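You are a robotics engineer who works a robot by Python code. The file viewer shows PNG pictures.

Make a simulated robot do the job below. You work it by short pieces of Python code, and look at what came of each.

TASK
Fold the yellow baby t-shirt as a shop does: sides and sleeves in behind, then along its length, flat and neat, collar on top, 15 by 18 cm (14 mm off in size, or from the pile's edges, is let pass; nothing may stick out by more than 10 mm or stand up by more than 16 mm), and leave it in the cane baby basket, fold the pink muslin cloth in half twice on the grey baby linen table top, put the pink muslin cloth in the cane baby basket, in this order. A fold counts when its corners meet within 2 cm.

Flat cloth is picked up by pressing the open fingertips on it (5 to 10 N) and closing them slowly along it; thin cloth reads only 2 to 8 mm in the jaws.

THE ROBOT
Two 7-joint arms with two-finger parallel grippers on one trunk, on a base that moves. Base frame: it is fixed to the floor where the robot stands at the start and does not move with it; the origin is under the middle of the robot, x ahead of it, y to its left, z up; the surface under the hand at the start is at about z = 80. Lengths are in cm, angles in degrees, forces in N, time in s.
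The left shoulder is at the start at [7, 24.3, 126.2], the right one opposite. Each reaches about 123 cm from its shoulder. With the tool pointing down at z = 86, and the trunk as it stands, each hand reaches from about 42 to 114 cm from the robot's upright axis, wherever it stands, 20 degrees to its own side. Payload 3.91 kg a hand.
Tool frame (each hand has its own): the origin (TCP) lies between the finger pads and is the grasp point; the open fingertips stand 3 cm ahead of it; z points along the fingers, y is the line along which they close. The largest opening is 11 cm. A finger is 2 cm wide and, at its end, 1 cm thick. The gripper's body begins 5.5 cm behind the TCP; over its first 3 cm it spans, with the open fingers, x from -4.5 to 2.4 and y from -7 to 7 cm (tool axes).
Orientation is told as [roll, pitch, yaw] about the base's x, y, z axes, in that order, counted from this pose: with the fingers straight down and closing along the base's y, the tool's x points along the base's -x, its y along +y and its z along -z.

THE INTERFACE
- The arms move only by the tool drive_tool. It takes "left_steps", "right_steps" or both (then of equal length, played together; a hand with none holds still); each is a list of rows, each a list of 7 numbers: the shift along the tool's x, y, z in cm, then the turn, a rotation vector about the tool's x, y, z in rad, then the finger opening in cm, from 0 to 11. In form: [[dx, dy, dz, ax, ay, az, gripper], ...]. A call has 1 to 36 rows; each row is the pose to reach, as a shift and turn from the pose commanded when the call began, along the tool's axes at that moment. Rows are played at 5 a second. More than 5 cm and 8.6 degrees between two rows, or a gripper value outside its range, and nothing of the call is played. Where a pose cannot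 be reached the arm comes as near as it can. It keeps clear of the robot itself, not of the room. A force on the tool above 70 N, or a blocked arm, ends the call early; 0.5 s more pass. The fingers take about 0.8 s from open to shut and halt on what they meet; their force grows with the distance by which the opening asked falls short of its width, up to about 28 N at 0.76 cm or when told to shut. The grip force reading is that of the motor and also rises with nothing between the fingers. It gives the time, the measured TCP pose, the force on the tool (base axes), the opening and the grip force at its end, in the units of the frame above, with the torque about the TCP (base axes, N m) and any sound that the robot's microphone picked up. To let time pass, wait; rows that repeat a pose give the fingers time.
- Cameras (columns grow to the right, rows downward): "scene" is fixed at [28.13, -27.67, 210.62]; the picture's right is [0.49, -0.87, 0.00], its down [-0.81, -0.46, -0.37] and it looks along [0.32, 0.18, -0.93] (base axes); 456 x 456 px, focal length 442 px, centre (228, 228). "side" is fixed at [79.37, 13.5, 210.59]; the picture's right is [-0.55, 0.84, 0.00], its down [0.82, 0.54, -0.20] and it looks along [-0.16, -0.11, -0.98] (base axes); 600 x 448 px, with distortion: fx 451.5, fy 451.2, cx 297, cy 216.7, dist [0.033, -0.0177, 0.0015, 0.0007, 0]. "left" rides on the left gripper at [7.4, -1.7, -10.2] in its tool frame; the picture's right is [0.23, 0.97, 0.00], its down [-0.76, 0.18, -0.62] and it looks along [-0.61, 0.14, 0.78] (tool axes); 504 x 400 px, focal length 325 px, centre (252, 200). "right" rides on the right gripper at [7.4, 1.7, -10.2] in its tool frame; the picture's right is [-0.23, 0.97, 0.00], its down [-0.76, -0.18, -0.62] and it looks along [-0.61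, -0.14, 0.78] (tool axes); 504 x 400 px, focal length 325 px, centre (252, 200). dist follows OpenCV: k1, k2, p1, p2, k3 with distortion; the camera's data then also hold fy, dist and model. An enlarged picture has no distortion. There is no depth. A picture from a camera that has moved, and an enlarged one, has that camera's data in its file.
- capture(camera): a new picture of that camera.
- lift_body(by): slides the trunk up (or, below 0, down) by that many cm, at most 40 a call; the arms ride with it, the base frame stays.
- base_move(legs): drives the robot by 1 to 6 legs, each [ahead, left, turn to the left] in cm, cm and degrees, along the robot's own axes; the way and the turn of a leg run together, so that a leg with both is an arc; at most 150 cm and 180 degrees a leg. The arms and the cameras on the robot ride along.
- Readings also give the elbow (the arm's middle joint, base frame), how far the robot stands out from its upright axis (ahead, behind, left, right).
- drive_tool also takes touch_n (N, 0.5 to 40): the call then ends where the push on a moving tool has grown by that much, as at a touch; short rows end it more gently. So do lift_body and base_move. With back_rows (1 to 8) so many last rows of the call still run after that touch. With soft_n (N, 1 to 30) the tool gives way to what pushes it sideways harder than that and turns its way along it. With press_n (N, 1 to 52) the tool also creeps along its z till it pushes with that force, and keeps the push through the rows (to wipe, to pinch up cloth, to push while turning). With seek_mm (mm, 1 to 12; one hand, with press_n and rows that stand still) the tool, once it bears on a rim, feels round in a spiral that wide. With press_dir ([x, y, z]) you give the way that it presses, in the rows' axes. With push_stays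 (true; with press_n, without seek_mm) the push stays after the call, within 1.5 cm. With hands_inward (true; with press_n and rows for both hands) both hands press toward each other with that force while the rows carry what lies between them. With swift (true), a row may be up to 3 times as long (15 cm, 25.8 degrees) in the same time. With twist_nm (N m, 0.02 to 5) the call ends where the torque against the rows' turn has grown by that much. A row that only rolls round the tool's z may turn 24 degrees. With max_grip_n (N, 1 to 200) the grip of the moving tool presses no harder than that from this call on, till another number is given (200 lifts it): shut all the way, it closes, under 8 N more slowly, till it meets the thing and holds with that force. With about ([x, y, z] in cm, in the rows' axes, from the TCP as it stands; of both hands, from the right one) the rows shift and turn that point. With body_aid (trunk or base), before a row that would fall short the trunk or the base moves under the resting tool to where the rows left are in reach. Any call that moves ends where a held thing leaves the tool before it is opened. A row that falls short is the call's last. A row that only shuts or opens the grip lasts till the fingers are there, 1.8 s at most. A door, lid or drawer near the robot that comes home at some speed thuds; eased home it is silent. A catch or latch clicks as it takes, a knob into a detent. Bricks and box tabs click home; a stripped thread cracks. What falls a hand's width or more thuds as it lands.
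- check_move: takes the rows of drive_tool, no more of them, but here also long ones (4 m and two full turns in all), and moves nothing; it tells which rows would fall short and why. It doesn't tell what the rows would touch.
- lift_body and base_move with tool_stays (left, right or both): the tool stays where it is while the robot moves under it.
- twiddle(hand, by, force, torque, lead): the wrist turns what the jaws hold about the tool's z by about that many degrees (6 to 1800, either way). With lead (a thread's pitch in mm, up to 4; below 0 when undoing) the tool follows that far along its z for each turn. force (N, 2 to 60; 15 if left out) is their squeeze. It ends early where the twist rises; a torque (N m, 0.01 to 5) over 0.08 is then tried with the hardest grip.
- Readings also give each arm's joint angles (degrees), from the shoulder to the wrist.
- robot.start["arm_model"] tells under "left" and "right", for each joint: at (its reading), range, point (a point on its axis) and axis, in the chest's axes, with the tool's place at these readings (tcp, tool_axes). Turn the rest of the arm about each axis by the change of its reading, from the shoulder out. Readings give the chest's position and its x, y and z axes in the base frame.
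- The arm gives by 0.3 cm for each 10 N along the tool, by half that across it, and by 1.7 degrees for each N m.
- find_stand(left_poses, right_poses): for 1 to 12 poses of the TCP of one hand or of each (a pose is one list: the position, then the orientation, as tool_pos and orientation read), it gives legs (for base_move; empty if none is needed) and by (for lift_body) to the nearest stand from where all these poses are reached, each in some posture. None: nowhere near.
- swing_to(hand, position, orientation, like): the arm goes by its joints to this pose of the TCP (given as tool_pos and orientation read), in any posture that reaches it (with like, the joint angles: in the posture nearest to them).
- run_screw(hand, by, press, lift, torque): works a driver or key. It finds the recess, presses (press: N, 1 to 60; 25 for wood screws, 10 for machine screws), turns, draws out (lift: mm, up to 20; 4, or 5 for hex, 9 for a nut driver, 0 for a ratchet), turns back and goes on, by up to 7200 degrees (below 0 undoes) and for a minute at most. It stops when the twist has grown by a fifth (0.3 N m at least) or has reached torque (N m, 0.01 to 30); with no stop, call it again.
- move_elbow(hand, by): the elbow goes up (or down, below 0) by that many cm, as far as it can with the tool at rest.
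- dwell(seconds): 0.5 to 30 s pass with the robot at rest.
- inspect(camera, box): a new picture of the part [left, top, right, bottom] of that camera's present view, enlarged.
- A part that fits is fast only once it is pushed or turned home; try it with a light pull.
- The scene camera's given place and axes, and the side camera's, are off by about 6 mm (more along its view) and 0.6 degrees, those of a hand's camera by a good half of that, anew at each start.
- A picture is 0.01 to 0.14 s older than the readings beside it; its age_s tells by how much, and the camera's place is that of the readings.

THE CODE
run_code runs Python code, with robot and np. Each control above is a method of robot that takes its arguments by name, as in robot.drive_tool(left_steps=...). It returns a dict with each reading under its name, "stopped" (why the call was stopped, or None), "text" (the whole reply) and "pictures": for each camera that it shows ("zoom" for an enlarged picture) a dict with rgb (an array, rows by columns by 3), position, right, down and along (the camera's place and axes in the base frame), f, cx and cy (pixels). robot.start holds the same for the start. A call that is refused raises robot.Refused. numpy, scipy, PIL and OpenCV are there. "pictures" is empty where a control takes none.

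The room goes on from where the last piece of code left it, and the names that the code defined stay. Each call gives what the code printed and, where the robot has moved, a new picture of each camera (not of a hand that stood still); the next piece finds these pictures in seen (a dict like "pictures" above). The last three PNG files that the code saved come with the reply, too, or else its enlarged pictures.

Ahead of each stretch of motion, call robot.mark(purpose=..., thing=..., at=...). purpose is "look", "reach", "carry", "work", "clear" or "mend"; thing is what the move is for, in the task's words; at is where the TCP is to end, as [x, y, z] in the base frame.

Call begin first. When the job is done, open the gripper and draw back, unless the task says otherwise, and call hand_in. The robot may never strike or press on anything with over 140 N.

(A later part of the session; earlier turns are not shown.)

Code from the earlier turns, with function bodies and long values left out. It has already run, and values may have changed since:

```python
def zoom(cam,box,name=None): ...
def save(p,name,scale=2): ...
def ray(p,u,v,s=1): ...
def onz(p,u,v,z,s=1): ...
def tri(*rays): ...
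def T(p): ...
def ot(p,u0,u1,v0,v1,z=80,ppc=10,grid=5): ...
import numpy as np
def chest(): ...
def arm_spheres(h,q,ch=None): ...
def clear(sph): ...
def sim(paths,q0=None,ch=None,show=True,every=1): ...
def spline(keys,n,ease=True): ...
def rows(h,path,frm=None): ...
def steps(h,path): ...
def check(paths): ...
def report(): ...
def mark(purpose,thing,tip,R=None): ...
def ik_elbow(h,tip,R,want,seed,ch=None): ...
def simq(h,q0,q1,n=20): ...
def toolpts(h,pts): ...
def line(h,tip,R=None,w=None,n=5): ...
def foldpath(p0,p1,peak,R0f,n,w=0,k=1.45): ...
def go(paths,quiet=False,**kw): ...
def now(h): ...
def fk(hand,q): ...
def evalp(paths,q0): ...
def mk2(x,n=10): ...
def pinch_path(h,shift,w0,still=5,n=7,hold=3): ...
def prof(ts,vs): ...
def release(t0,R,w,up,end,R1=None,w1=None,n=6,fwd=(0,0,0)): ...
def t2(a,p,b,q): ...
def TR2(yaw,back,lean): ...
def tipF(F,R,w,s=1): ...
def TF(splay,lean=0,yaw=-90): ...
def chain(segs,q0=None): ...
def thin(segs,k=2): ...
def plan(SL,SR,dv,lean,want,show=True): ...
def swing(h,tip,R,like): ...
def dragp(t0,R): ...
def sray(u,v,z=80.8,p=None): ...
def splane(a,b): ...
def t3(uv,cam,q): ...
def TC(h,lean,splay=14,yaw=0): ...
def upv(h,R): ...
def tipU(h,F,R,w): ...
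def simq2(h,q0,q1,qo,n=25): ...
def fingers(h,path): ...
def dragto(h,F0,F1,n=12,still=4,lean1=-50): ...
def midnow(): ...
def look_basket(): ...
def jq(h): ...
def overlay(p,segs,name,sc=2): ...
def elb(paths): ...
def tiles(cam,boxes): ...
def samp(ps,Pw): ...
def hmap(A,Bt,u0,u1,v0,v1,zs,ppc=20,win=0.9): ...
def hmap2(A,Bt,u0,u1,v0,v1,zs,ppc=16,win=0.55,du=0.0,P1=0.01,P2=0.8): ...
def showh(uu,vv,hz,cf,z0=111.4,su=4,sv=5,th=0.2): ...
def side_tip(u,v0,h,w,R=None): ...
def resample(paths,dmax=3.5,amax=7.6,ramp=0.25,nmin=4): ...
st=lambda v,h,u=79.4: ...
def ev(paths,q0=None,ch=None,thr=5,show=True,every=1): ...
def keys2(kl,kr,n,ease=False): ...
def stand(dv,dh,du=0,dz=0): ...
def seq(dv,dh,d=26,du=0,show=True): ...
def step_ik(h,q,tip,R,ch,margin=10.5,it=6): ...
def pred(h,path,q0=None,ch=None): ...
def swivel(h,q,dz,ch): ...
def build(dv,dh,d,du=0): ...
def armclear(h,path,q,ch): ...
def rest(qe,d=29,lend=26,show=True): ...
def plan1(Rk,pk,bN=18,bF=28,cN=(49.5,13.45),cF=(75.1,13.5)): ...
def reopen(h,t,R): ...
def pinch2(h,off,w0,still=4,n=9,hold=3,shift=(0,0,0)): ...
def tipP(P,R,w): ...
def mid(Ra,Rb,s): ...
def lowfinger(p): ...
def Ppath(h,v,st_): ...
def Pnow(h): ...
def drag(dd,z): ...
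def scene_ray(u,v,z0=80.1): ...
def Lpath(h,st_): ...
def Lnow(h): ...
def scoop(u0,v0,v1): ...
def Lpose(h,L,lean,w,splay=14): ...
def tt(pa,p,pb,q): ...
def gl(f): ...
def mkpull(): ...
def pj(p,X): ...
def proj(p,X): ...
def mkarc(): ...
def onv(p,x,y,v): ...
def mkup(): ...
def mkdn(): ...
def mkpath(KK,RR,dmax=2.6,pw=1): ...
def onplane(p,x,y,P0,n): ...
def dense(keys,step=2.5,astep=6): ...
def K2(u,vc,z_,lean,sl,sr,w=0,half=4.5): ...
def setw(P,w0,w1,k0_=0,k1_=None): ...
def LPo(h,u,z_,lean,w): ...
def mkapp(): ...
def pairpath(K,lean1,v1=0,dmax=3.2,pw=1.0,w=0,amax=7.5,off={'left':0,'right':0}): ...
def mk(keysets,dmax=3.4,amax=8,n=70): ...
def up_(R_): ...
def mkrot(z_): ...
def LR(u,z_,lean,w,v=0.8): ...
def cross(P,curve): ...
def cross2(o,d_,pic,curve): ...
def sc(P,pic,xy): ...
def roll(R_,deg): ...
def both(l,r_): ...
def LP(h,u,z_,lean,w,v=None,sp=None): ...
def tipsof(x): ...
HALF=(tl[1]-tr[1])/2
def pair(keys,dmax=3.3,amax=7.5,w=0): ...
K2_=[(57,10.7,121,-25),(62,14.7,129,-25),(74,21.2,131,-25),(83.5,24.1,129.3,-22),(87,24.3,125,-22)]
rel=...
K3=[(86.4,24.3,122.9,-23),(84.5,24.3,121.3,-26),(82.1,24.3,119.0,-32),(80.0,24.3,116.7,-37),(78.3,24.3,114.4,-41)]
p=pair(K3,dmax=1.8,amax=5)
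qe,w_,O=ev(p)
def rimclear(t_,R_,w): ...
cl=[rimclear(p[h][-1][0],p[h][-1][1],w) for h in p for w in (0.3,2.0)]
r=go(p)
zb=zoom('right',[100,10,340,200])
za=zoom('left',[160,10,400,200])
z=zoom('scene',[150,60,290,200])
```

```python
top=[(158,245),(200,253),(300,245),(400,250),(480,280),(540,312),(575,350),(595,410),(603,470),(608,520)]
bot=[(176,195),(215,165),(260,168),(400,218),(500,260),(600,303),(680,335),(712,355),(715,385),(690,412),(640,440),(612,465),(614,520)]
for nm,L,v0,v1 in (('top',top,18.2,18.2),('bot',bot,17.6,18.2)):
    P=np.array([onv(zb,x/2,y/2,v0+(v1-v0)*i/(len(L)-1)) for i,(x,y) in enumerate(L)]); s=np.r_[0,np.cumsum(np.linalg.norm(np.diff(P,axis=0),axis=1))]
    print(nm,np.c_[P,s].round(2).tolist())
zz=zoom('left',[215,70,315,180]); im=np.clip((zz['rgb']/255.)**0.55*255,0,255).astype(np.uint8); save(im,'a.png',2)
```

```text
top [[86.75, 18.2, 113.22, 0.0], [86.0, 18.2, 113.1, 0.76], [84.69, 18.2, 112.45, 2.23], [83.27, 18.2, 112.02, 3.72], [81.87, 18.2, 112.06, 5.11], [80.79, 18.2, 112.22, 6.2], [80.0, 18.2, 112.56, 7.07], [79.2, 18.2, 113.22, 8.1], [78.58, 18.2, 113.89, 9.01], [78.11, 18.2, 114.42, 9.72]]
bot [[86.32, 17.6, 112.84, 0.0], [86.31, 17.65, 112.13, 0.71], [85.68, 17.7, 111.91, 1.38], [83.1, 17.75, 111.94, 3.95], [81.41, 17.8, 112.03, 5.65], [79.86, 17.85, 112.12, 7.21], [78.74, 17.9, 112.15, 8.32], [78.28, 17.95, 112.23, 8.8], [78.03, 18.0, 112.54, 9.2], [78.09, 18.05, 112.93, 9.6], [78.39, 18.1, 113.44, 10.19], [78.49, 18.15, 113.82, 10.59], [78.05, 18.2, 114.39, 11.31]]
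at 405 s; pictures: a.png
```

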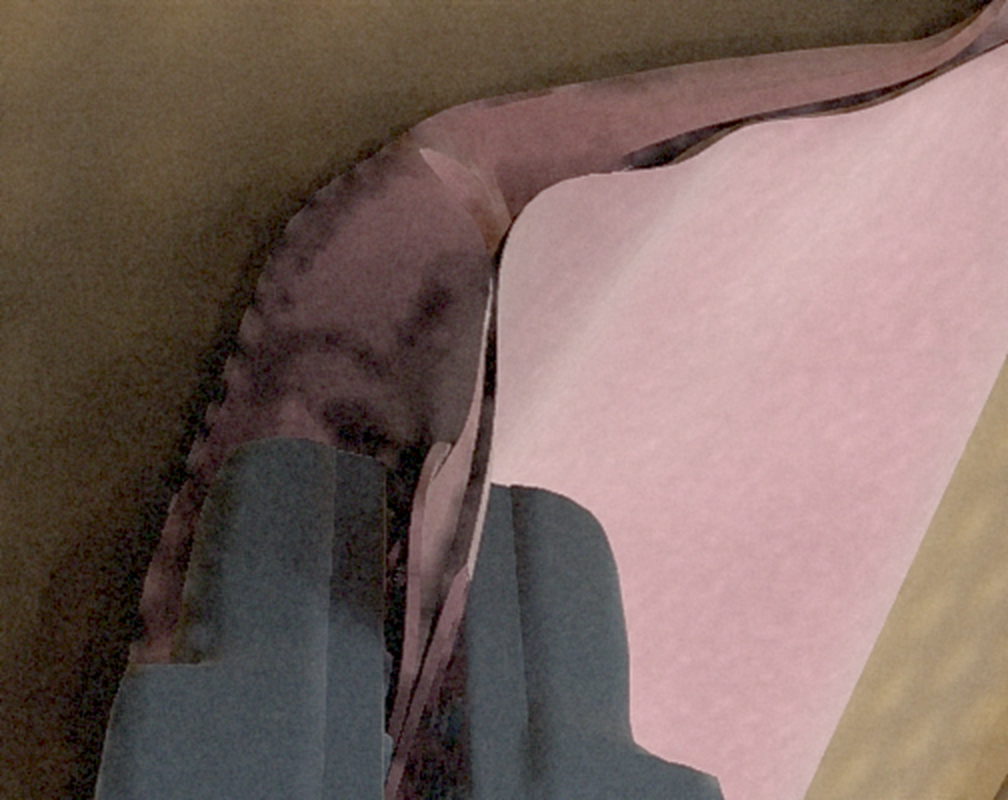

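```python
top=[(812,263),(760,270),(690,298),(640,316),(570,328),(530,348),(470,358),(445,385),(437,450),(430,535),(420,585)]
bot=[(750,238),(700,272),(600,285),(480,300),(410,315),(388,338),(420,350),(440,385),(432,425),(415,510)]
for nm,L in (('top',top),('bot',bot)):
    P=np.array([onv(za,x/2,y/2,31.3) for x,y in L]); s=np.r_[0,np.cumsum(np.linalg.norm(np.diff(P,axis=0),axis=1))]
    print(nm,np.c_[P[:,[0,2]],s].round(2).tolist())
p=pair([(77.6,24.35,114.8,-42),(76.9,24.35,115.5,-43)],dmax=0.5,amax=3); print(len(p['left'])); qe,w_,O=ev(p)
print([rimclear(p[h][-1][0],p[h][-1][1],w) for h in p for w in (0.3,2.0)])
assert min(min(rimclear(*x)) for h in p for x in p[h])>0.8
mark('carry','pink muslin cloth',p['right'][-1][0],p['right'][-1][1])
r=go(p); print([k for k in r if 'leant' in k])
def br(p_,g=0.6): return np.clip((p_['rgb']/255.)**g*255,0,255).astype(np.uint8)
zb=zoom('right',[100,10,340,200]); save(br(zb),'b.png',2)
za=zoom('left',[160,10,400,200]); save(br(za),'a.png',2)
z=zoom('scene',[150,60,290,200]); save(ot(z,68,96,10,38,ppc=30,z=112,grid=2),'c.png',1)
```

```text
top [[86.99, 112.52, 0.0], [85.8, 112.48, 1.19], [83.87, 112.83, 3.16], [82.68, 113.01, 4.36], [81.43, 112.99, 5.61], [80.53, 113.22, 6.53], [79.62, 113.2, 7.45], [78.92, 113.57, 8.24], [77.97, 114.53, 9.59], [76.94, 115.62, 11.09], [76.36, 116.16, 11.88]]
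bot [[86.56, 111.67, 0.0], [84.68, 112.3, 1.98], [82.75, 112.23, 3.92], [80.72, 112.15, 5.95], [79.55, 112.23, 7.11], [78.94, 112.59, 7.83], [79.14, 112.9, 8.2], [78.86, 113.55, 8.91], [78.23, 114.15, 9.78], [77.07, 115.26, 11.39]]
6
{'l hand rimF': (2.4, 0), 'l hand wallL': (1.7, 2), 'r hand rimF': (1.7, 0), 'arms': (2.5, 5)}
   left elbow v 26.0 26.4 z 116.0 116.5 end [ 15.  26. 116.] q [ 46.  23. -35.  84.  51. -69. -95.] q4max 84.0
   right elbow v -37.7 -37.5 z 124.8 125.0 end [ 67. -38. 125.] q [ 61.  20. -70.  92.  19. -82.   1.] q4max 92.0
[[np.float64(3.4), np.float64(1.62)], [np.float64(3.4), np.float64(0.78)], [np.float64(2.56), np.float64(1.47)], [np.float64(2.56), np.float64(0.69)]]
t 406.5 stopped None
  left tip [ 76.89  29.26 115.32] z [ 0.68 -0.1  -0.73] y [0.73 0.   0.68] F [-0.05 -0.22  0.6 ] w 0.32 gf 28.0 elbow [ 13.73  26.06 116.2 ] q [45.7, 23.3, -34.7, 85.2, 51.2, -69.1, -94.8]
  right tip [ 76.68  19.64 115.48] z [ 0.64  0.34 -0.69] y [-0.73 -0.   -0.68] F [-0.64 -0.35 -0.2 ] w 0.32 gf 28.2 elbow [ 67.04 -38.09 125.5 ] q [61.5, 19.9, -70.9, 92.6, 18.9, -83.4, 1.3]
  chest [  2.15 -34.5  149.17] {}
[]
at 406 s; pictures: scene, right, left, side, b.png, a.png, c.png
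```

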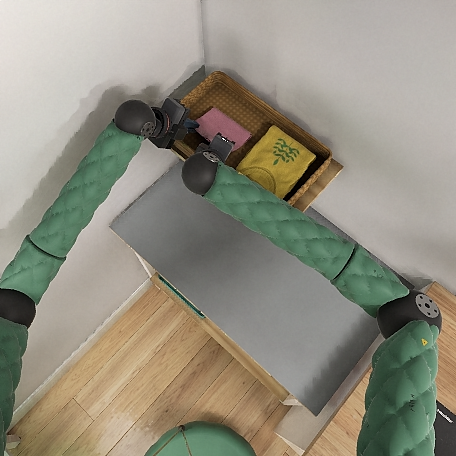

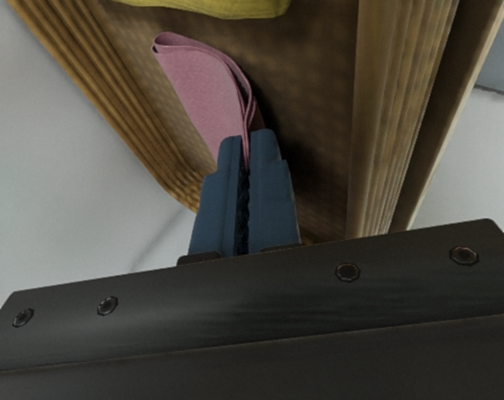

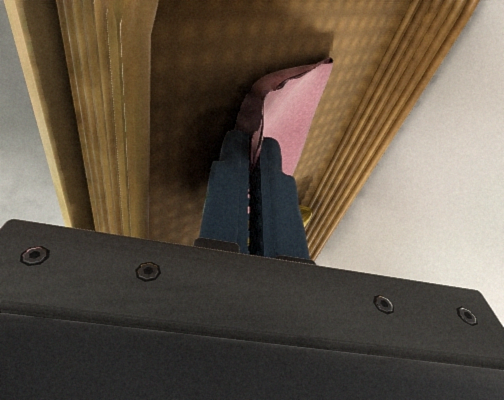

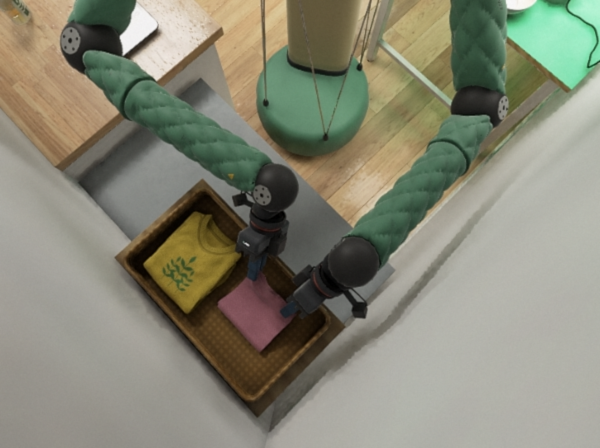

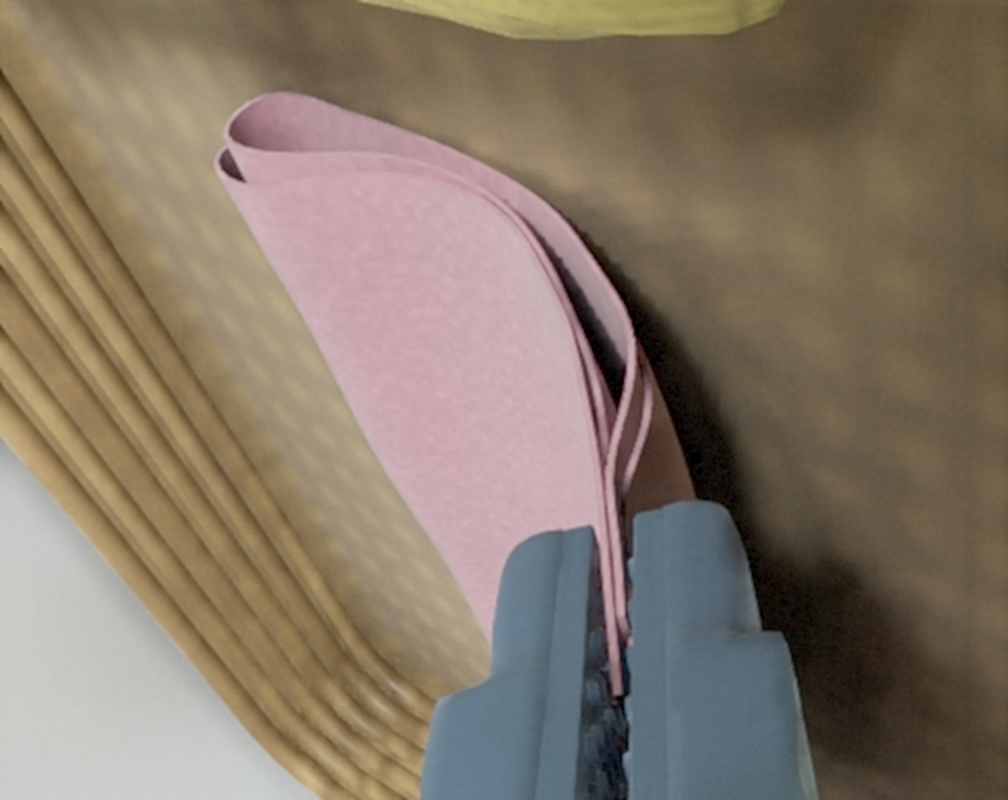

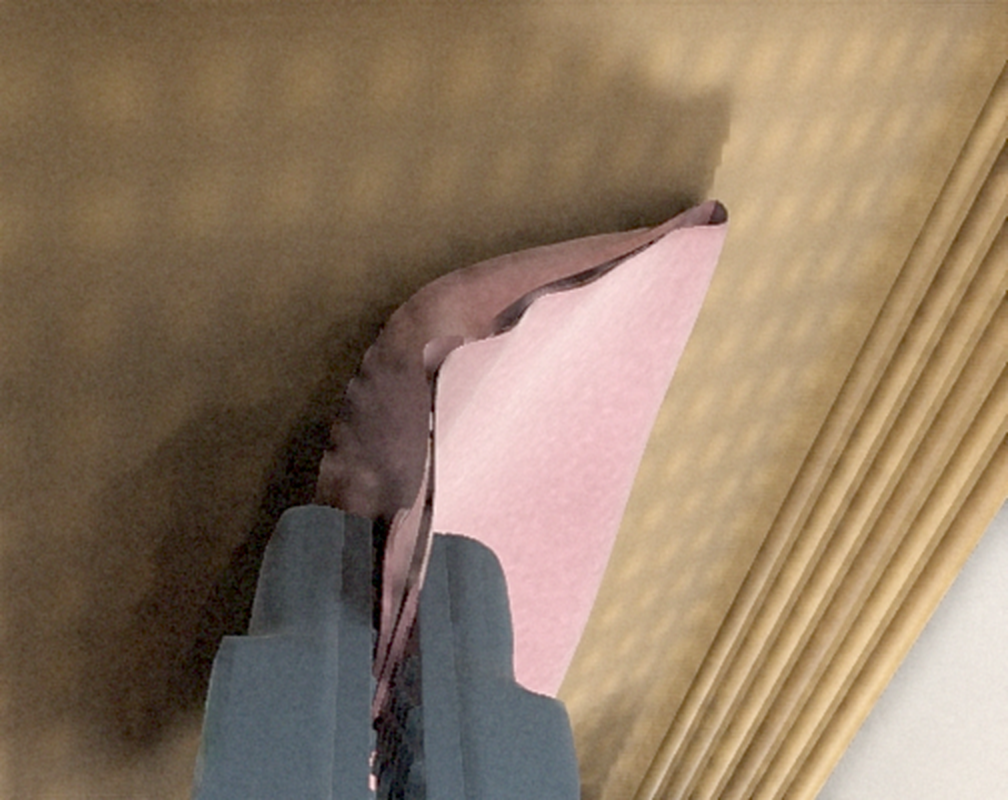

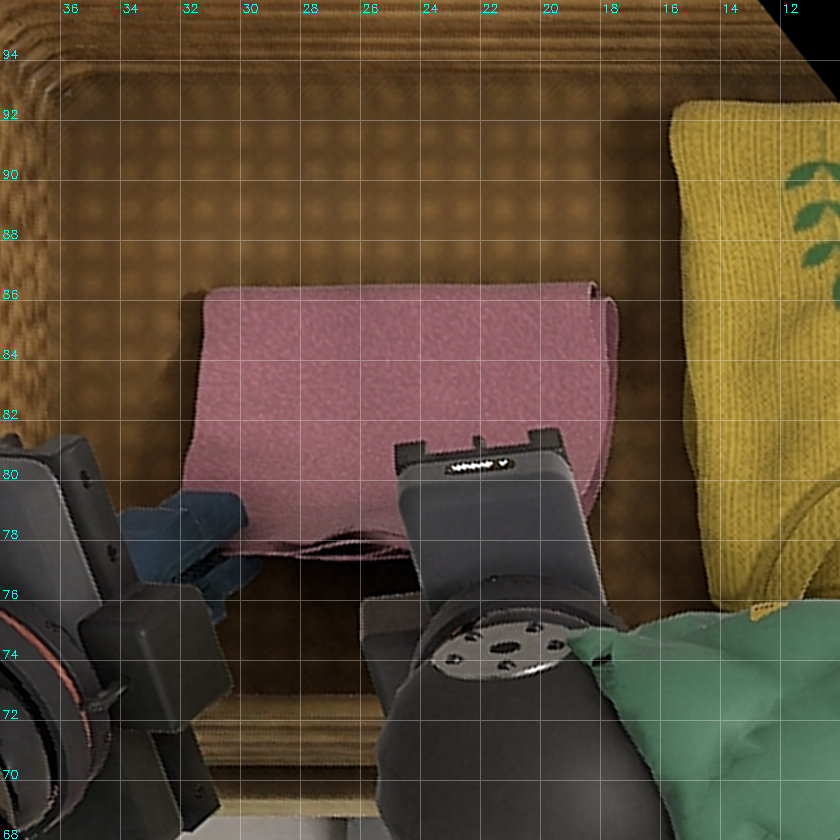

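```python
top=[(218,165),(245,182),(330,172),(410,170),(480,195),(525,240),(565,310),(590,400),(602,470),(608,520)]
bot=[(228,130),(260,98),(300,95),(400,130),(500,172),(560,215),(610,280),(633,335),(628,385),(612,455),(614,520)]
for nm,L,v0,v1 in (('top',top,18.2,18.25),('bot',bot,17.6,18.25)):
    P=np.array([onv(zb,x/2,y/2,v0+(v1-v0)*i/(len(L)-1)) for i,(x,y) in enumerate(L)]); s=np.r_[0,np.cumsum(np.linalg.norm(np.diff(P,axis=0),axis=1))]
    print(nm,np.c_[P[:,[0,2]],s].round(2).tolist())
b=robot.capture(camera='right')['pictures']['right']; a=robot.capture(camera='left')['pictures']['left']
save(br(zoom('right',[280,0,504,230])),'b.png',2)
print('wall base R',[T(onz(b,x,y,111.43)).round(2).tolist() for x,y in ((360,10),(354,110),(346,228))])
print('wall base L',[T(onz(a,x,y,111.43)).round(2).tolist() for x,y in ((156,10),(151,110),(148,230))])
```

```text
top [[85.72, 113.11, 0.0], [85.02, 113.22, 0.71], [83.95, 112.57, 1.96], [82.85, 112.1, 3.15], [81.56, 112.12, 4.44], [80.42, 112.55, 5.66], [79.13, 113.31, 7.16], [77.92, 114.32, 8.73], [77.15, 115.06, 9.8], [76.65, 115.57, 10.51]]
bot [[85.16, 113.02, 0.0], [85.35, 112.27, 0.78], [84.91, 111.94, 1.34], [82.99, 111.93, 3.25], [81.16, 112.02, 5.09], [79.95, 112.3, 6.33], [78.71, 112.9, 7.71], [77.95, 113.45, 8.65], [77.57, 114.04, 9.36], [77.13, 114.89, 10.31], [76.6, 115.54, 11.16]]
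wall base R [[73.84, 14.81, 111.43], [73.81, 19.36, 111.43], [73.79, 31.69, 111.43]]
wall base L [[74.03, 33.89, 111.43], [73.89, 29.77, 111.43], [73.8, 21.23, 111.43]]
at 406 s; pictures: b.png
```

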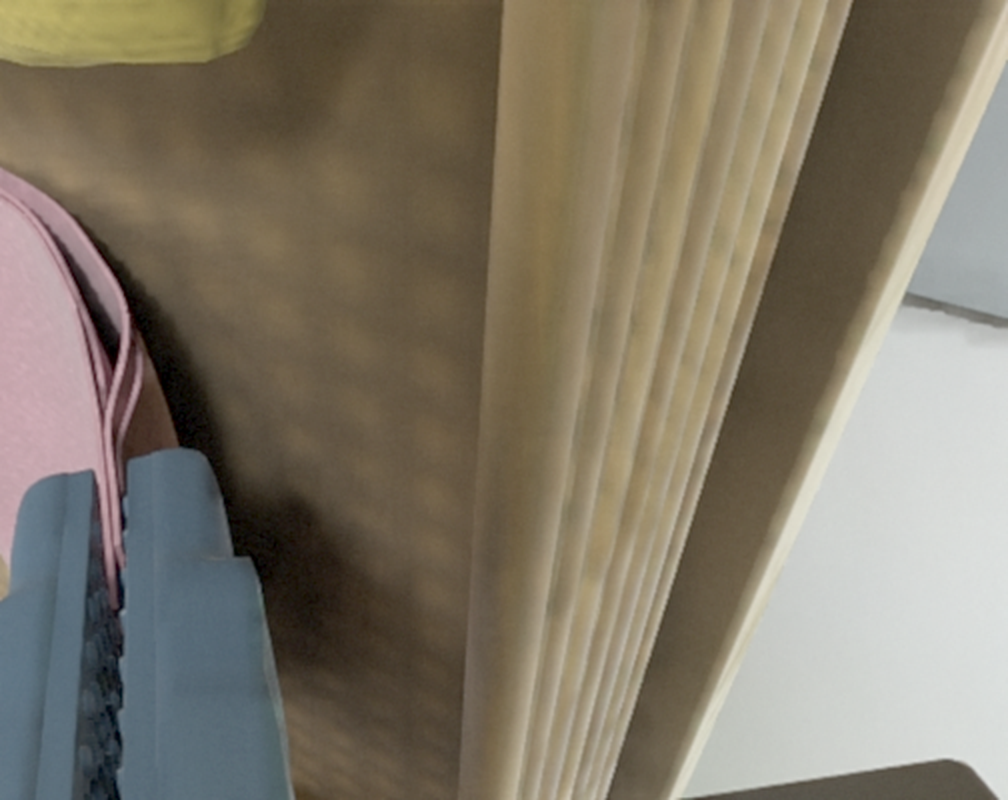

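```python
p={}
for h in ('left','right'):
    t_,R_=now(h); y=R_[:,1] if R_[2,1]>0 else -R_[:,1]; ax=np.array([-0.70,0,0.71])
    c=t_+0.3*y
    p[h]=[(t_+0.15*y,R_,1.0),(c,R_,1.9)]+[(c+ax*d,R_,1.9) for d in (0.3,0.9,1.6,2.3,3.0,3.8,4.8,6.2,7.8,9.0)]
print('rim',min(min(rimclear(*x)) for h in p for x in p[h])); qe,w_,O=ev(p)
assert min(min(rimclear(*x)) for h in p for x in p[h])>0.7
mark('clear','pink muslin cloth',p['right'][-1][0],p['right'][-1][1])
r=go(p); print([k for k in r if 'leant' in k])
zb=zoom('right',[160,0,400,200]); save(br(zb),'b.png',2)
za=zoom('left',[110,0,350,200]); save(br(za),'a.png',2)
z=zoom('side',[190,230,340,380]); save(br({'rgb':ot(z,68,96,10,38,ppc=30,z=112,grid=2)},0.75),'c.png',1)
```

```text
rim 1.0
{'l hand rimF': (3.8, 0), 'l hand wallL': (1.7, 0), 'r hand rimF': (3.2, 1), 'arms': (2.5, 11)}
   left elbow v 26.4 29.2 z 116.0 116.9 end [ 11.  29. 117.] q [ 45.  28. -32.  94.  54. -75. -91.] q4max 94.0
   right elbow v -37.5 -35.7 z 125.3 126.9 end [ 68. -36. 127.] q [ 64.  18. -70.  99.  21. -92.   3.] q4max 99.0
t 409.3 stopped None
  left tip [ 70.73  29.23 121.92] z [ 0.68 -0.1  -0.73] y [0.73 0.   0.68] F [ 0.16 -0.27  0.5 ] w 1.91 gf 0.0 elbow [  9.87  28.69 117.  ] q [44.9, 28.2, -31.7, 95.5, 53.6, -75.6, -90.6]
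  right tip [ 70.6   19.61 122.03] z [ 0.64  0.34 -0.69] y [-0.73 -0.   -0.68] F [-0.51 -0.01  0.  ] w 1.91 gf 0.1 elbow [ 67.36 -36.28 127.2 ] q [63.8, 18.4, -70.0, 99.6, 20.5, -92.5, 3.0]
  chest [  2.   -34.47 149.13] {}
[]
at 409 s; pictures: scene, right, left, side, b.png, a.png, c.png
```

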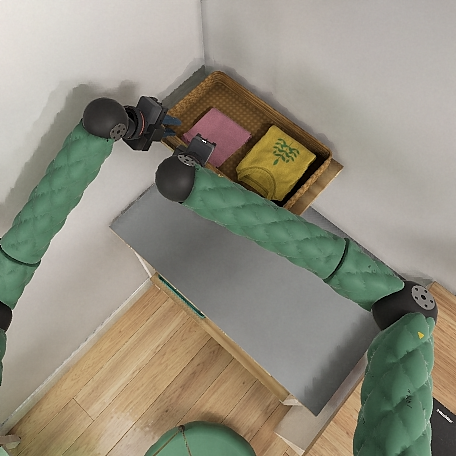

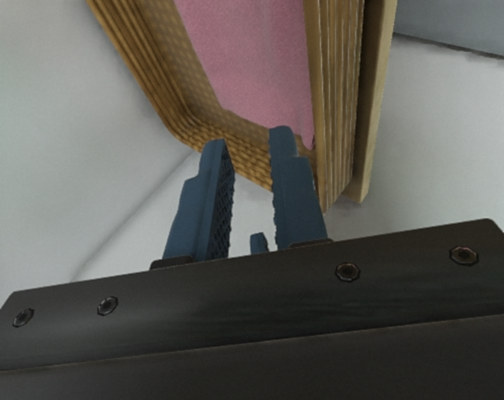

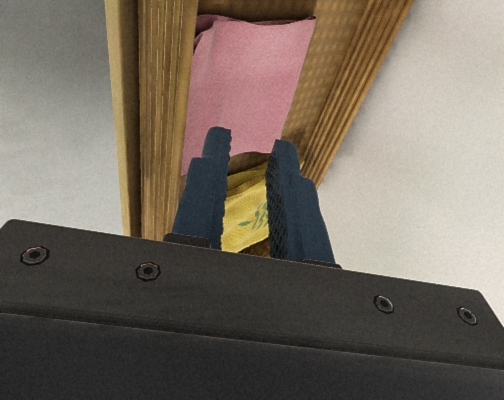

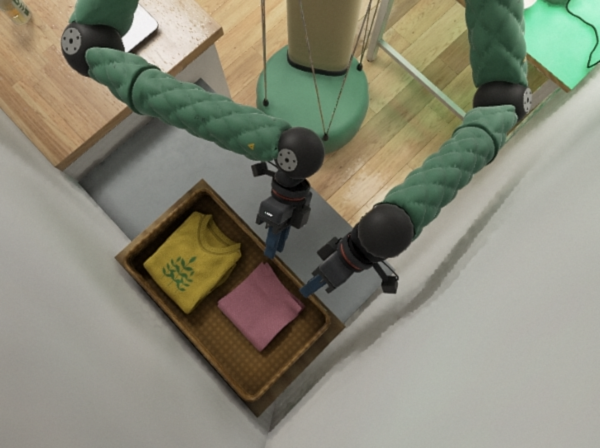

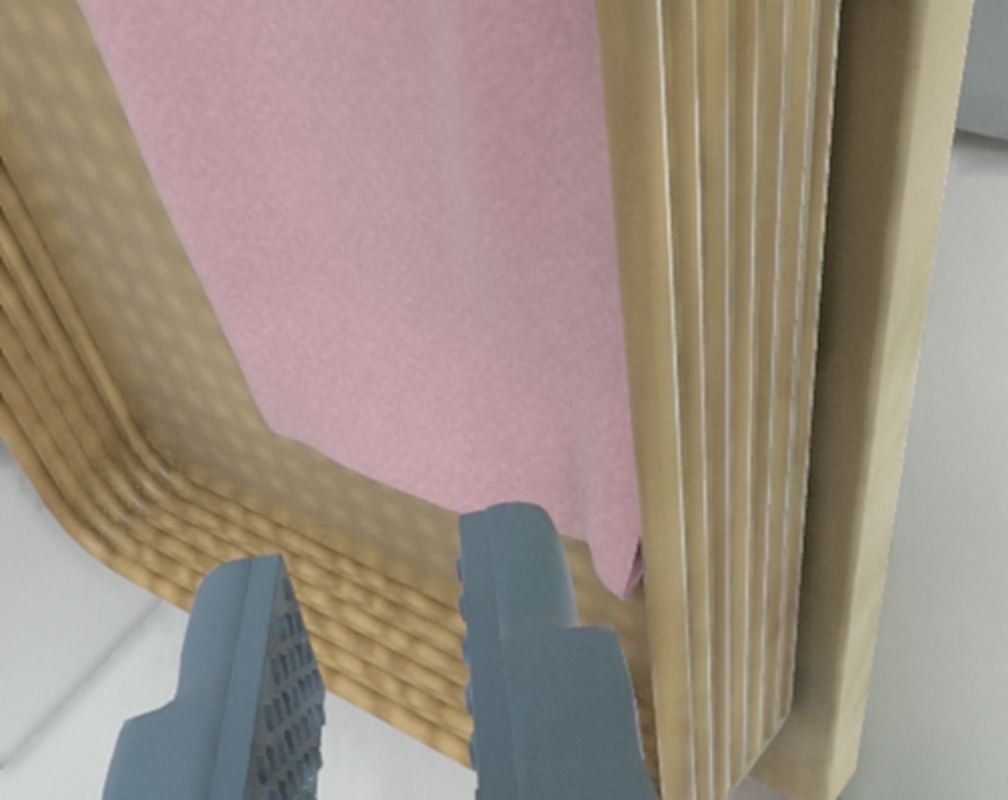

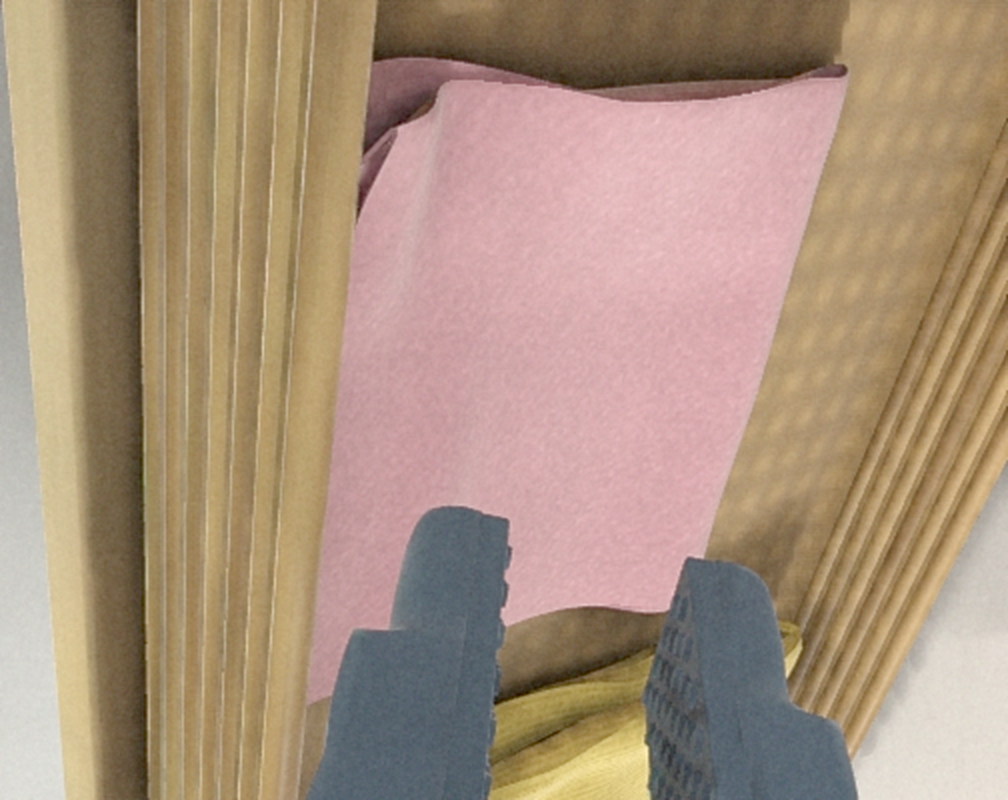

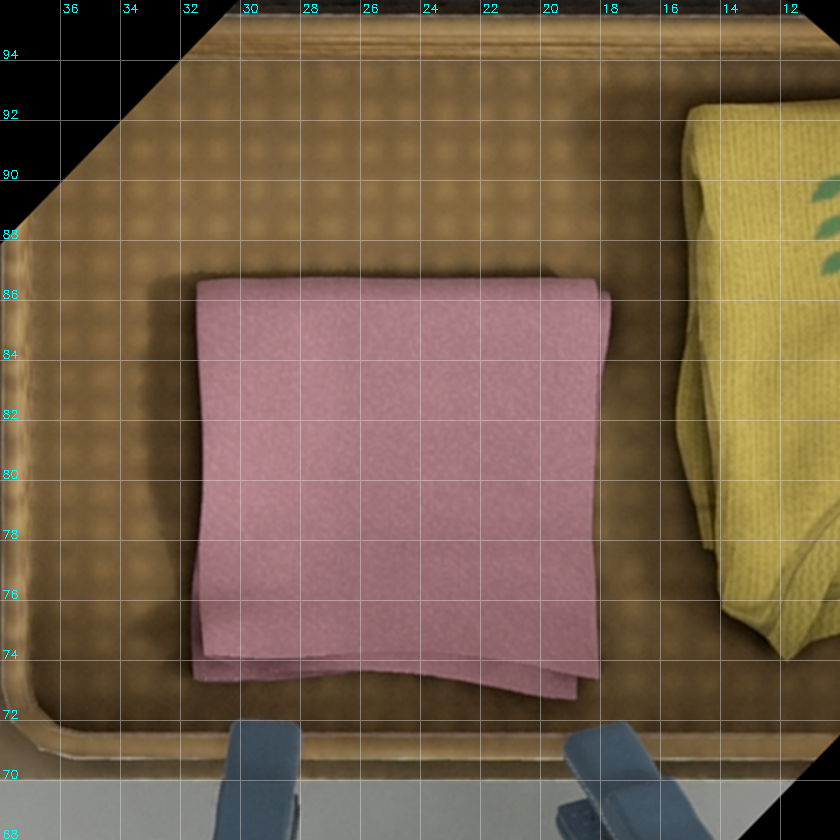

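```python
tr=np.array([71.5,9.5,125.5]); Rr=TC('right',-24,splay=12)
p=mk({'left':[(1,np.array([60.5,22.5,123.5]),TC('left',-35,splay=6),6)],'right':[(0.5,np.array([70.6,15.0,124.4]),TC('right',-33,splay=16),4.5),(1,tr,Rr,7)]},dmax=2.6,amax=6)
print(len(p['left'])); qe,w_,O=ev(p)
assert max(x[1][1] for x in O['left'])<31 and min(v[0] for v in w_.values())>1.5
mark('clear','pink muslin cloth',tr,Rr)
r=go(p); print([k for k in r if 'leant' in k])
b=robot.capture(camera='right')['pictures']['right']; c=pj(b,(74.5,18.3,111.8)); print(c)
zb=zoom('right',[int(c[0]-50),max(0,int(c[1]-40)),int(c[0]+50),max(0,int(c[1]-40))+80]); save(br(zb),'b.png',2)
```

```text
8
{'l arm wallL': (4.4, 7), 'l hand wallL': (2.2, 0), 'arms': (2.5, 0)}
   left elbow v 29.2 30.7 z 116.2 116.6 end [  5.  31. 116.] q [ 42.  33. -32. 110.  55. -87. -80.] q4max 110.0
   right elbow v -41.4 -36.0 z 127.1 127.5 end [ 69. -41. 127.] q [  62.   24.  -59.  104.   42. -103.    2.] q4max 104.0
t 411.8 stopped None
  left tip [ 60.36  22.6  123.38] z [ 0.57 -0.11 -0.81] y [0.82 0.   0.58] F [0.35 0.28 0.3 ] w 5.98 gf 0.0 elbow [  3.99  30.26 116.6 ] q [41.1, 33.8, -31.8, 111.5, 55.3, -87.0, -79.8]
  right tip [ 71.41   9.59 125.42] z [ 0.4   0.21 -0.89] y [-0.91  0.   -0.41] F [-0.73  0.05 -0.1 ] w 7.02 gf 0.0 elbow [ 68.88 -41.78 127.3 ] q [62.2, 24.0, -58.7, 104.8, 41.2, -104.4, 2.0]
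  chest [  2.03 -34.6  149.16] {}
[]
[295.22 114.84]
at 412 s; pictures: scene, right, left, side, b.png
```

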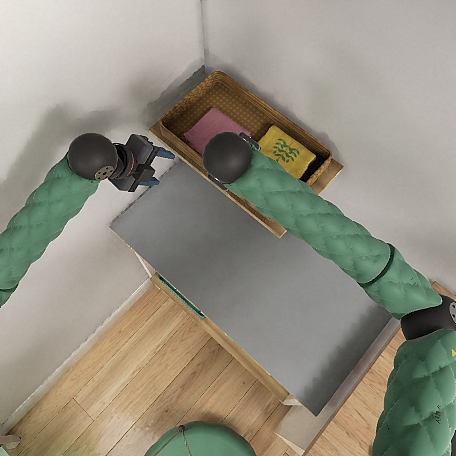

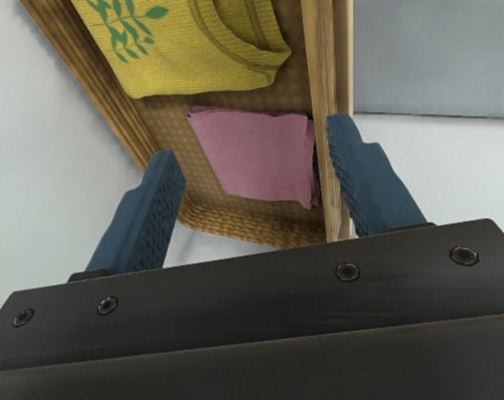

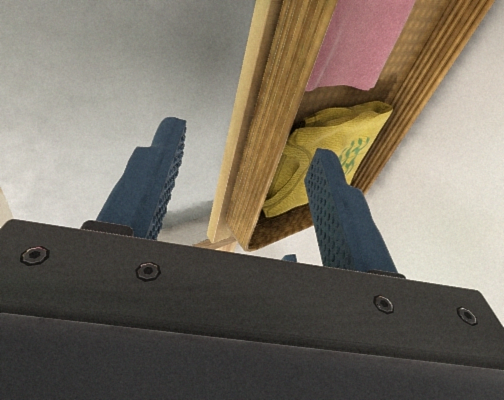

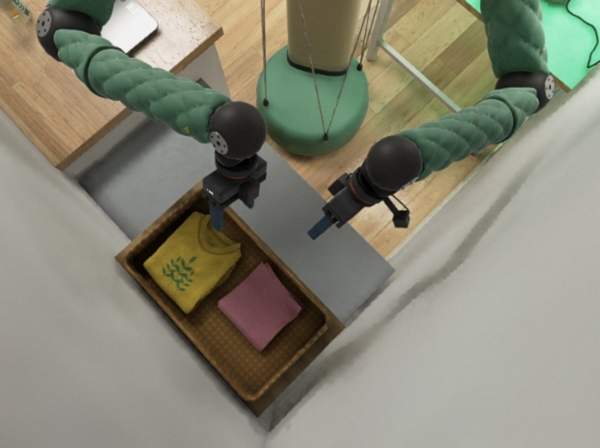

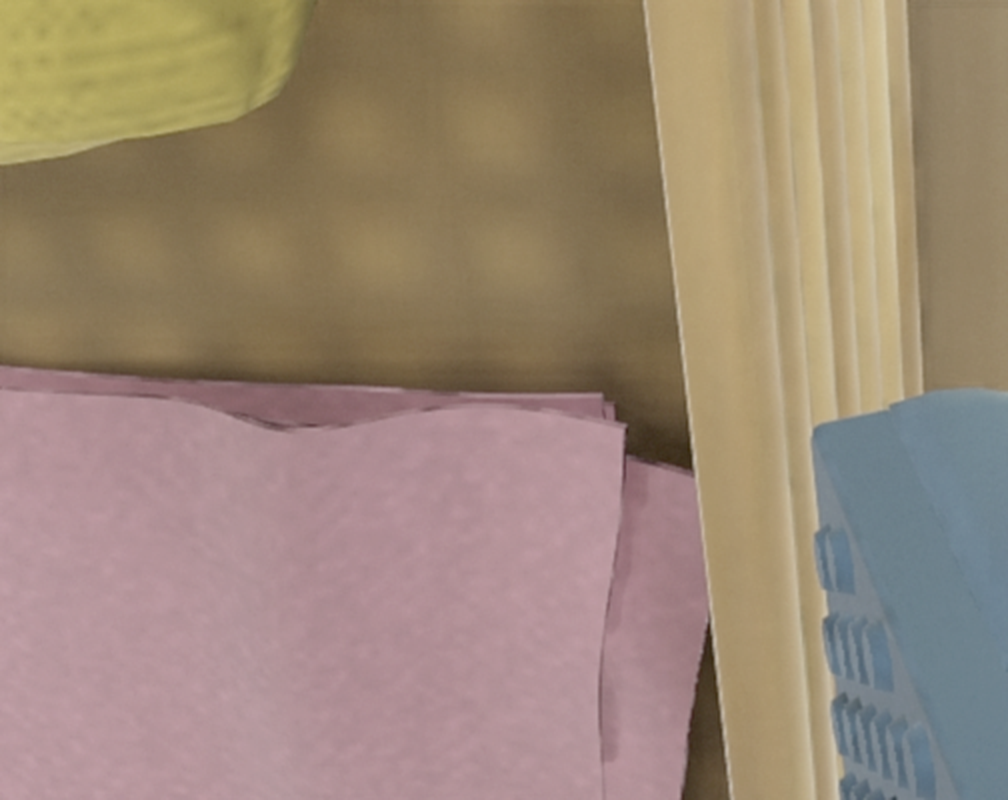

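```python
zd=zoom('side',[210,255,310,355]); 
print([ (2*pj(zd,X)).round() for X in ((73.35,18.05,112),(72.7,18.8,112),(74.15,31.2,112),(73.3,31.55,112))])
o4=ray(zd,*pj(zd,(73.35,18.05,112))); X,e=tri(ray(zb,627/2,425/2),o4); L4=T(X); print('L4',L4.round(2),e)
L3=np.array([72.7,18.8,L4[2]-0.1])+(L4-[73.35,18.05,L4[2]])
for nm,(x,y),zz in (('L1',(614,403),111.5),('L2',(603,395),111.6)):
    P=T(onz(zb,x/2,y/2,zz)); print(nm,P.round(2),'L3',np.linalg.norm(P-L3).round(2),'L4',np.linalg.norm(P-L4).round(2))
c=pj(b,(74.5,31.2,112)); zt=zoom('right',[int(c[0]-40),int(c[1]-40),int(c[0]+40),int(c[1]+24)]); save(br(zt),'t.png',2)
zs=zoom('right',[70,0,310,190]); save(br(zs,0.8),'b.png',2)
z=zoom('side',[125,190,275,330]); save(br({'rgb':ot(z,68,96,-6,22,ppc=30,z=113,grid=2)},0.75),'c.png',1)
```

```text
[array([619.,  62.]), array([660.,  66.]), array([974., 481.]), array([1009.,  466.])]
L4 [ 73.29  18.09 112.18] [0.06, 0.06]
L1 [ 73.57  18.42 111.5 ] L3 1.17 L4 0.8
L2 [ 73.63  18.26 111.6 ] L3 1.24 L4 0.69
at 412 s; pictures: t.png, b.png, c.png
```

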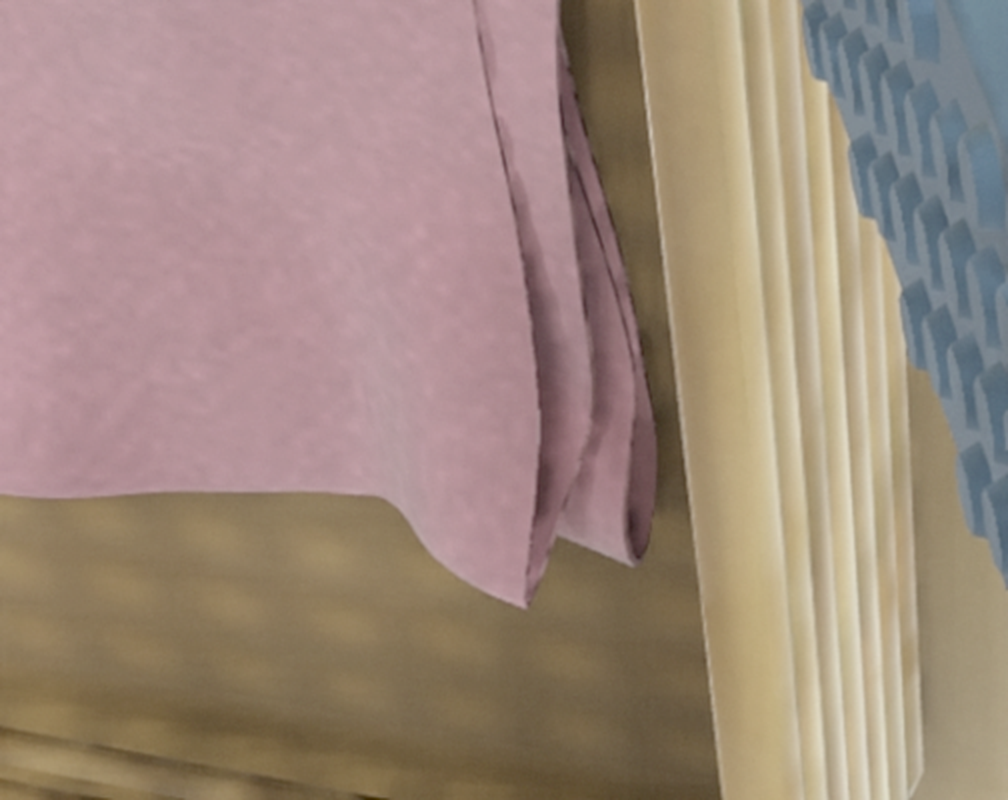

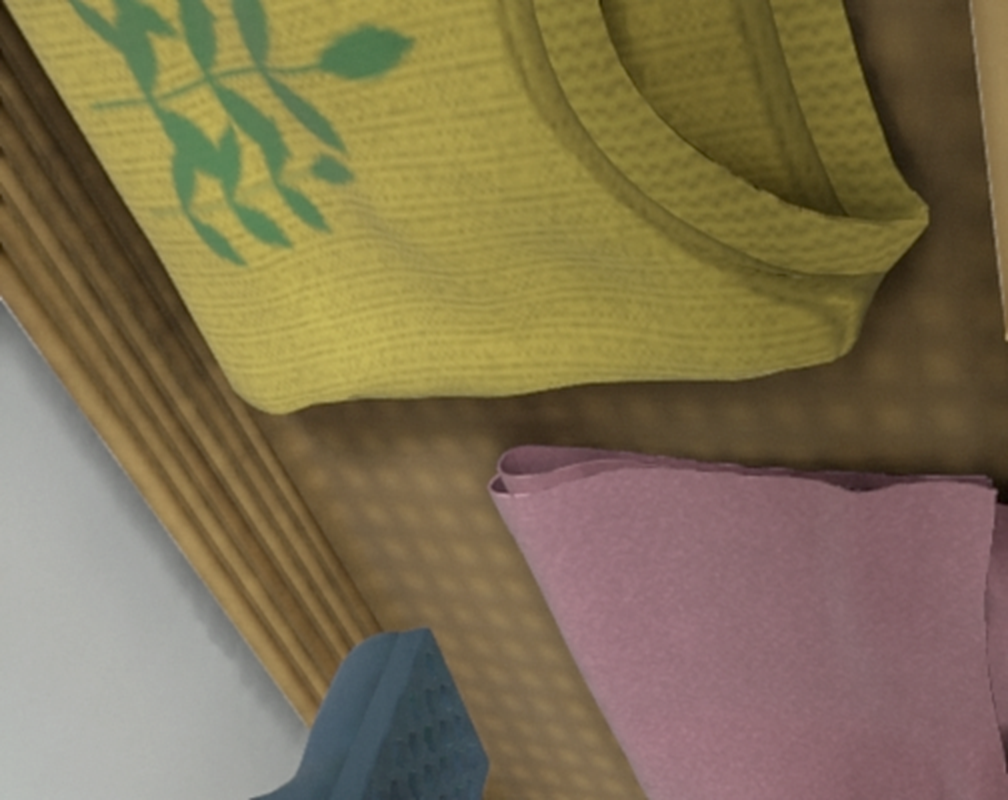

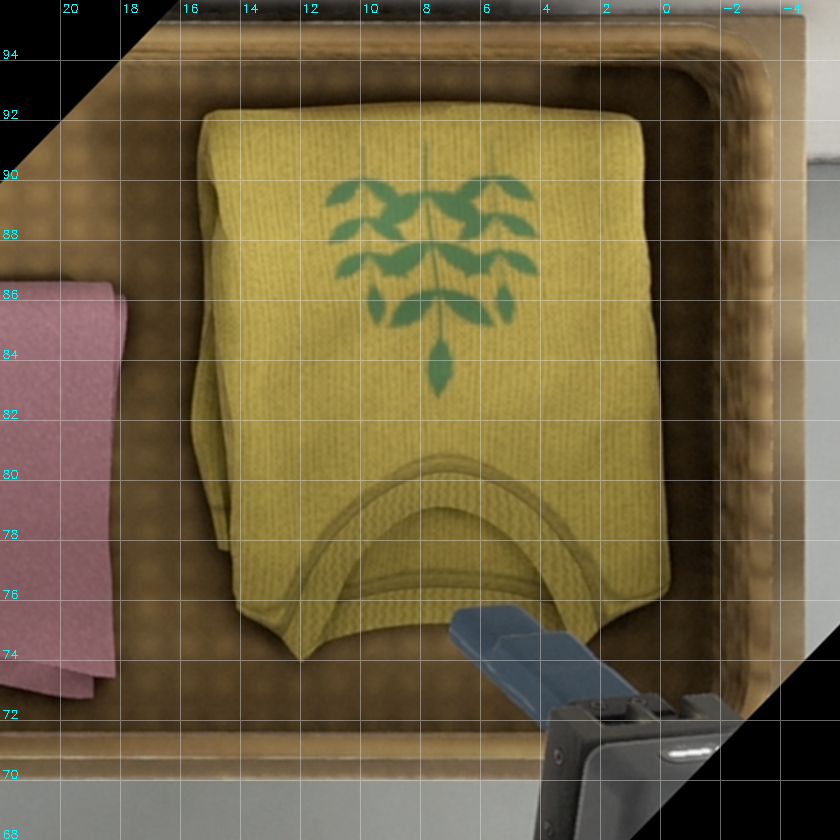

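```python
A_=T(tri(ray(zt,527/2,607/2),ray(zd,974/2,481/2))[0]); B_=T(tri(ray(zt,637/2,565/2),ray(zd,1009/2,466/2))[0]); print(A_.round(2),B_.round(2),np.linalg.norm(A_-B_).round(2))
tr=np.array([57,-3,121]); Rr=TC('right',-28,splay=12)
p=mk({'right':[(0.5,np.array([64,3.5,124.5]),TC('right',-26,splay=12),7),(1,tr,Rr,7)]},dmax=3.2,amax=6)
print(len(p['right'])); qe,w_,O=ev(p)
assert min(v[0] for v in w_.values())>2
mark('clear','pink muslin cloth',tr,Rr)
r=go(p); print([k for k in r if 'leant' in k])
z=zoom('scene',[150,60,345,240]); save(br({'rgb':ot(z,68,96,-6,40,ppc=24,z=113,grid=2)},0.8),'c.png',1)
z=zoom('side',[105,170,360,425]); save(br({'rgb':ot(z,68,96,-6,40,ppc=24,z=113,grid=2)},0.75),'d.png',1)
```

```text
[ 74.08  31.22 113.07] [ 73.25  31.56 112.14] 1.29
9
{'l arm wallL': (4.3, 8), 'r arm wshelf': (-1.0, 8)}
   right elbow v -50.1 -41.8 z 126.9 131.5 end [ 72. -50. 132.] q [  67.   35.  -77.  129.   43. -105.   25.] q4max 129.0
Traceback (most recent call last):
  File "code270", line 5, in <module>
    assert min(v[0] for v in w_.values())>2
           ^^^^^^^^^^^^^^^^^^^^^^^^^^^^^^^^
AssertionError
at 412 s; pictures: none, as the robot has not moved
```

```python
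for tr,ln,sp in (((60,8,124),-35,16),((60,7,124),-42,16),((59,8,122),-45,20),((61,6,126),-45,14)):
    tr=np.array(tr,float); Rr=TC('right',ln,splay=sp)
    p=mk({'right':[(1,tr,Rr,7)]},dmax=3.2,amax=6); print(tr,ln,sp,len(p['right'])); qe,w_,O=ev(p,thr=7)
```

```text
[ 60.   8. 124.] -35 16 7
{'l arm wallL': (4.3, 6), 'r arm wshelf': (5.8, 6), 'arms': (5.9, 5)}
   right elbow v -41.8 -41.3 z 126.5 129.7 end [ 70. -41. 130.] q [  66.   25.  -73.  118.   34. -105.   16.] q4max 118.0
[ 60.   7. 124.] -42 16 8
{'l arm wallL': (4.3, 7), 'r arm wshelf': (4.8, 6), 'arms': (6.5, 5)}
   right elbow v -42.3 -41.5 z 126.7 133.2 end [ 72. -42. 133.] q [  71.   26.  -81.  120.   30. -105.   20.] q4max 120.0
[ 59.   8. 122.] -45 20 8
{'l arm wallL': (4.3, 7), 'r arm wshelf': (6.1, 2), 'arms': (6.3, 4)}
   right elbow v -42.3 -41.5 z 124.4 126.9 end [ 68. -42. 125.] q [  60.   24.  -74.  121.   17. -105.   11.] q4max 121.0
[ 61.   6. 126.] -45 14 8
{'l arm wallL': (4.3, 7), 'r arm wshelf': (3.9, 5), 'arms': (6.9, 4)}
   right elbow v -42.6 -41.3 z 127.1 139.4 end [ 73. -41. 139.] q [  79.   27.  -87.  121.   34. -105.   24.] q4max 121.0
at 412 s; pictures: none, as the robot has not moved
```

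```python
tr=np.array([59.5,8,122.5]); Rr=TC('right',-42,splay=19)
p=mk({'right':[(1,tr,Rr,7)]},dmax=3.0,amax=6); qe,w_,O=ev(p)
assert min(v[0] for v in w_.values())>3
mark('clear','pink muslin cloth',tr,Rr)
r=go(p); print([k for k in r if 'leant' in k])
z=zoom('scene',[150,60,345,240]); save(br({'rgb':ot(z,68,96,-6,40,ppc=24,z=113,grid=2)},0.8),'c.png',1)
z=zoom('side',[105,170,360,425]); save(br({'rgb':ot(z,68,96,-6,40,ppc=24,z=113,grid=2)},0.75),'d.png',1)
```

```text
{'l arm wallL': (4.3, 7)}
   right elbow v -42.2 -41.5 z 124.8 126.9 end [ 69. -42. 126.] q [  61.   25.  -73.  120.   22. -105.   12.] q4max 120.0
t 413.8 stopped None
  left tip [ 60.36  22.64 123.37] z [ 0.57 -0.11 -0.81] y [0.82 0.   0.58] F [ 0.53 -0.09  0.7 ] w 5.98 gf 0.0 elbow [  4.09  30.29 116.6 ] q [41.2, 33.7, -31.8, 111.4, 55.3, -87.0, -79.8]
  right tip [ 59.4    8.07 122.4 ] z [ 0.63  0.33 -0.7 ] y [-0.74  0.   -0.67] F [-0.29 -0.06  0.  ] w 7.02 gf 0.1 elbow [ 67.44 -42.2  124.3 ] q [59.4, 23.8, -71.1, 120.6, 19.6, -106.2, 10.6]
  chest [  1.91 -34.58 149.15] {}
[]
at 414 s; pictures: scene, right, side, c.png, d.png
```

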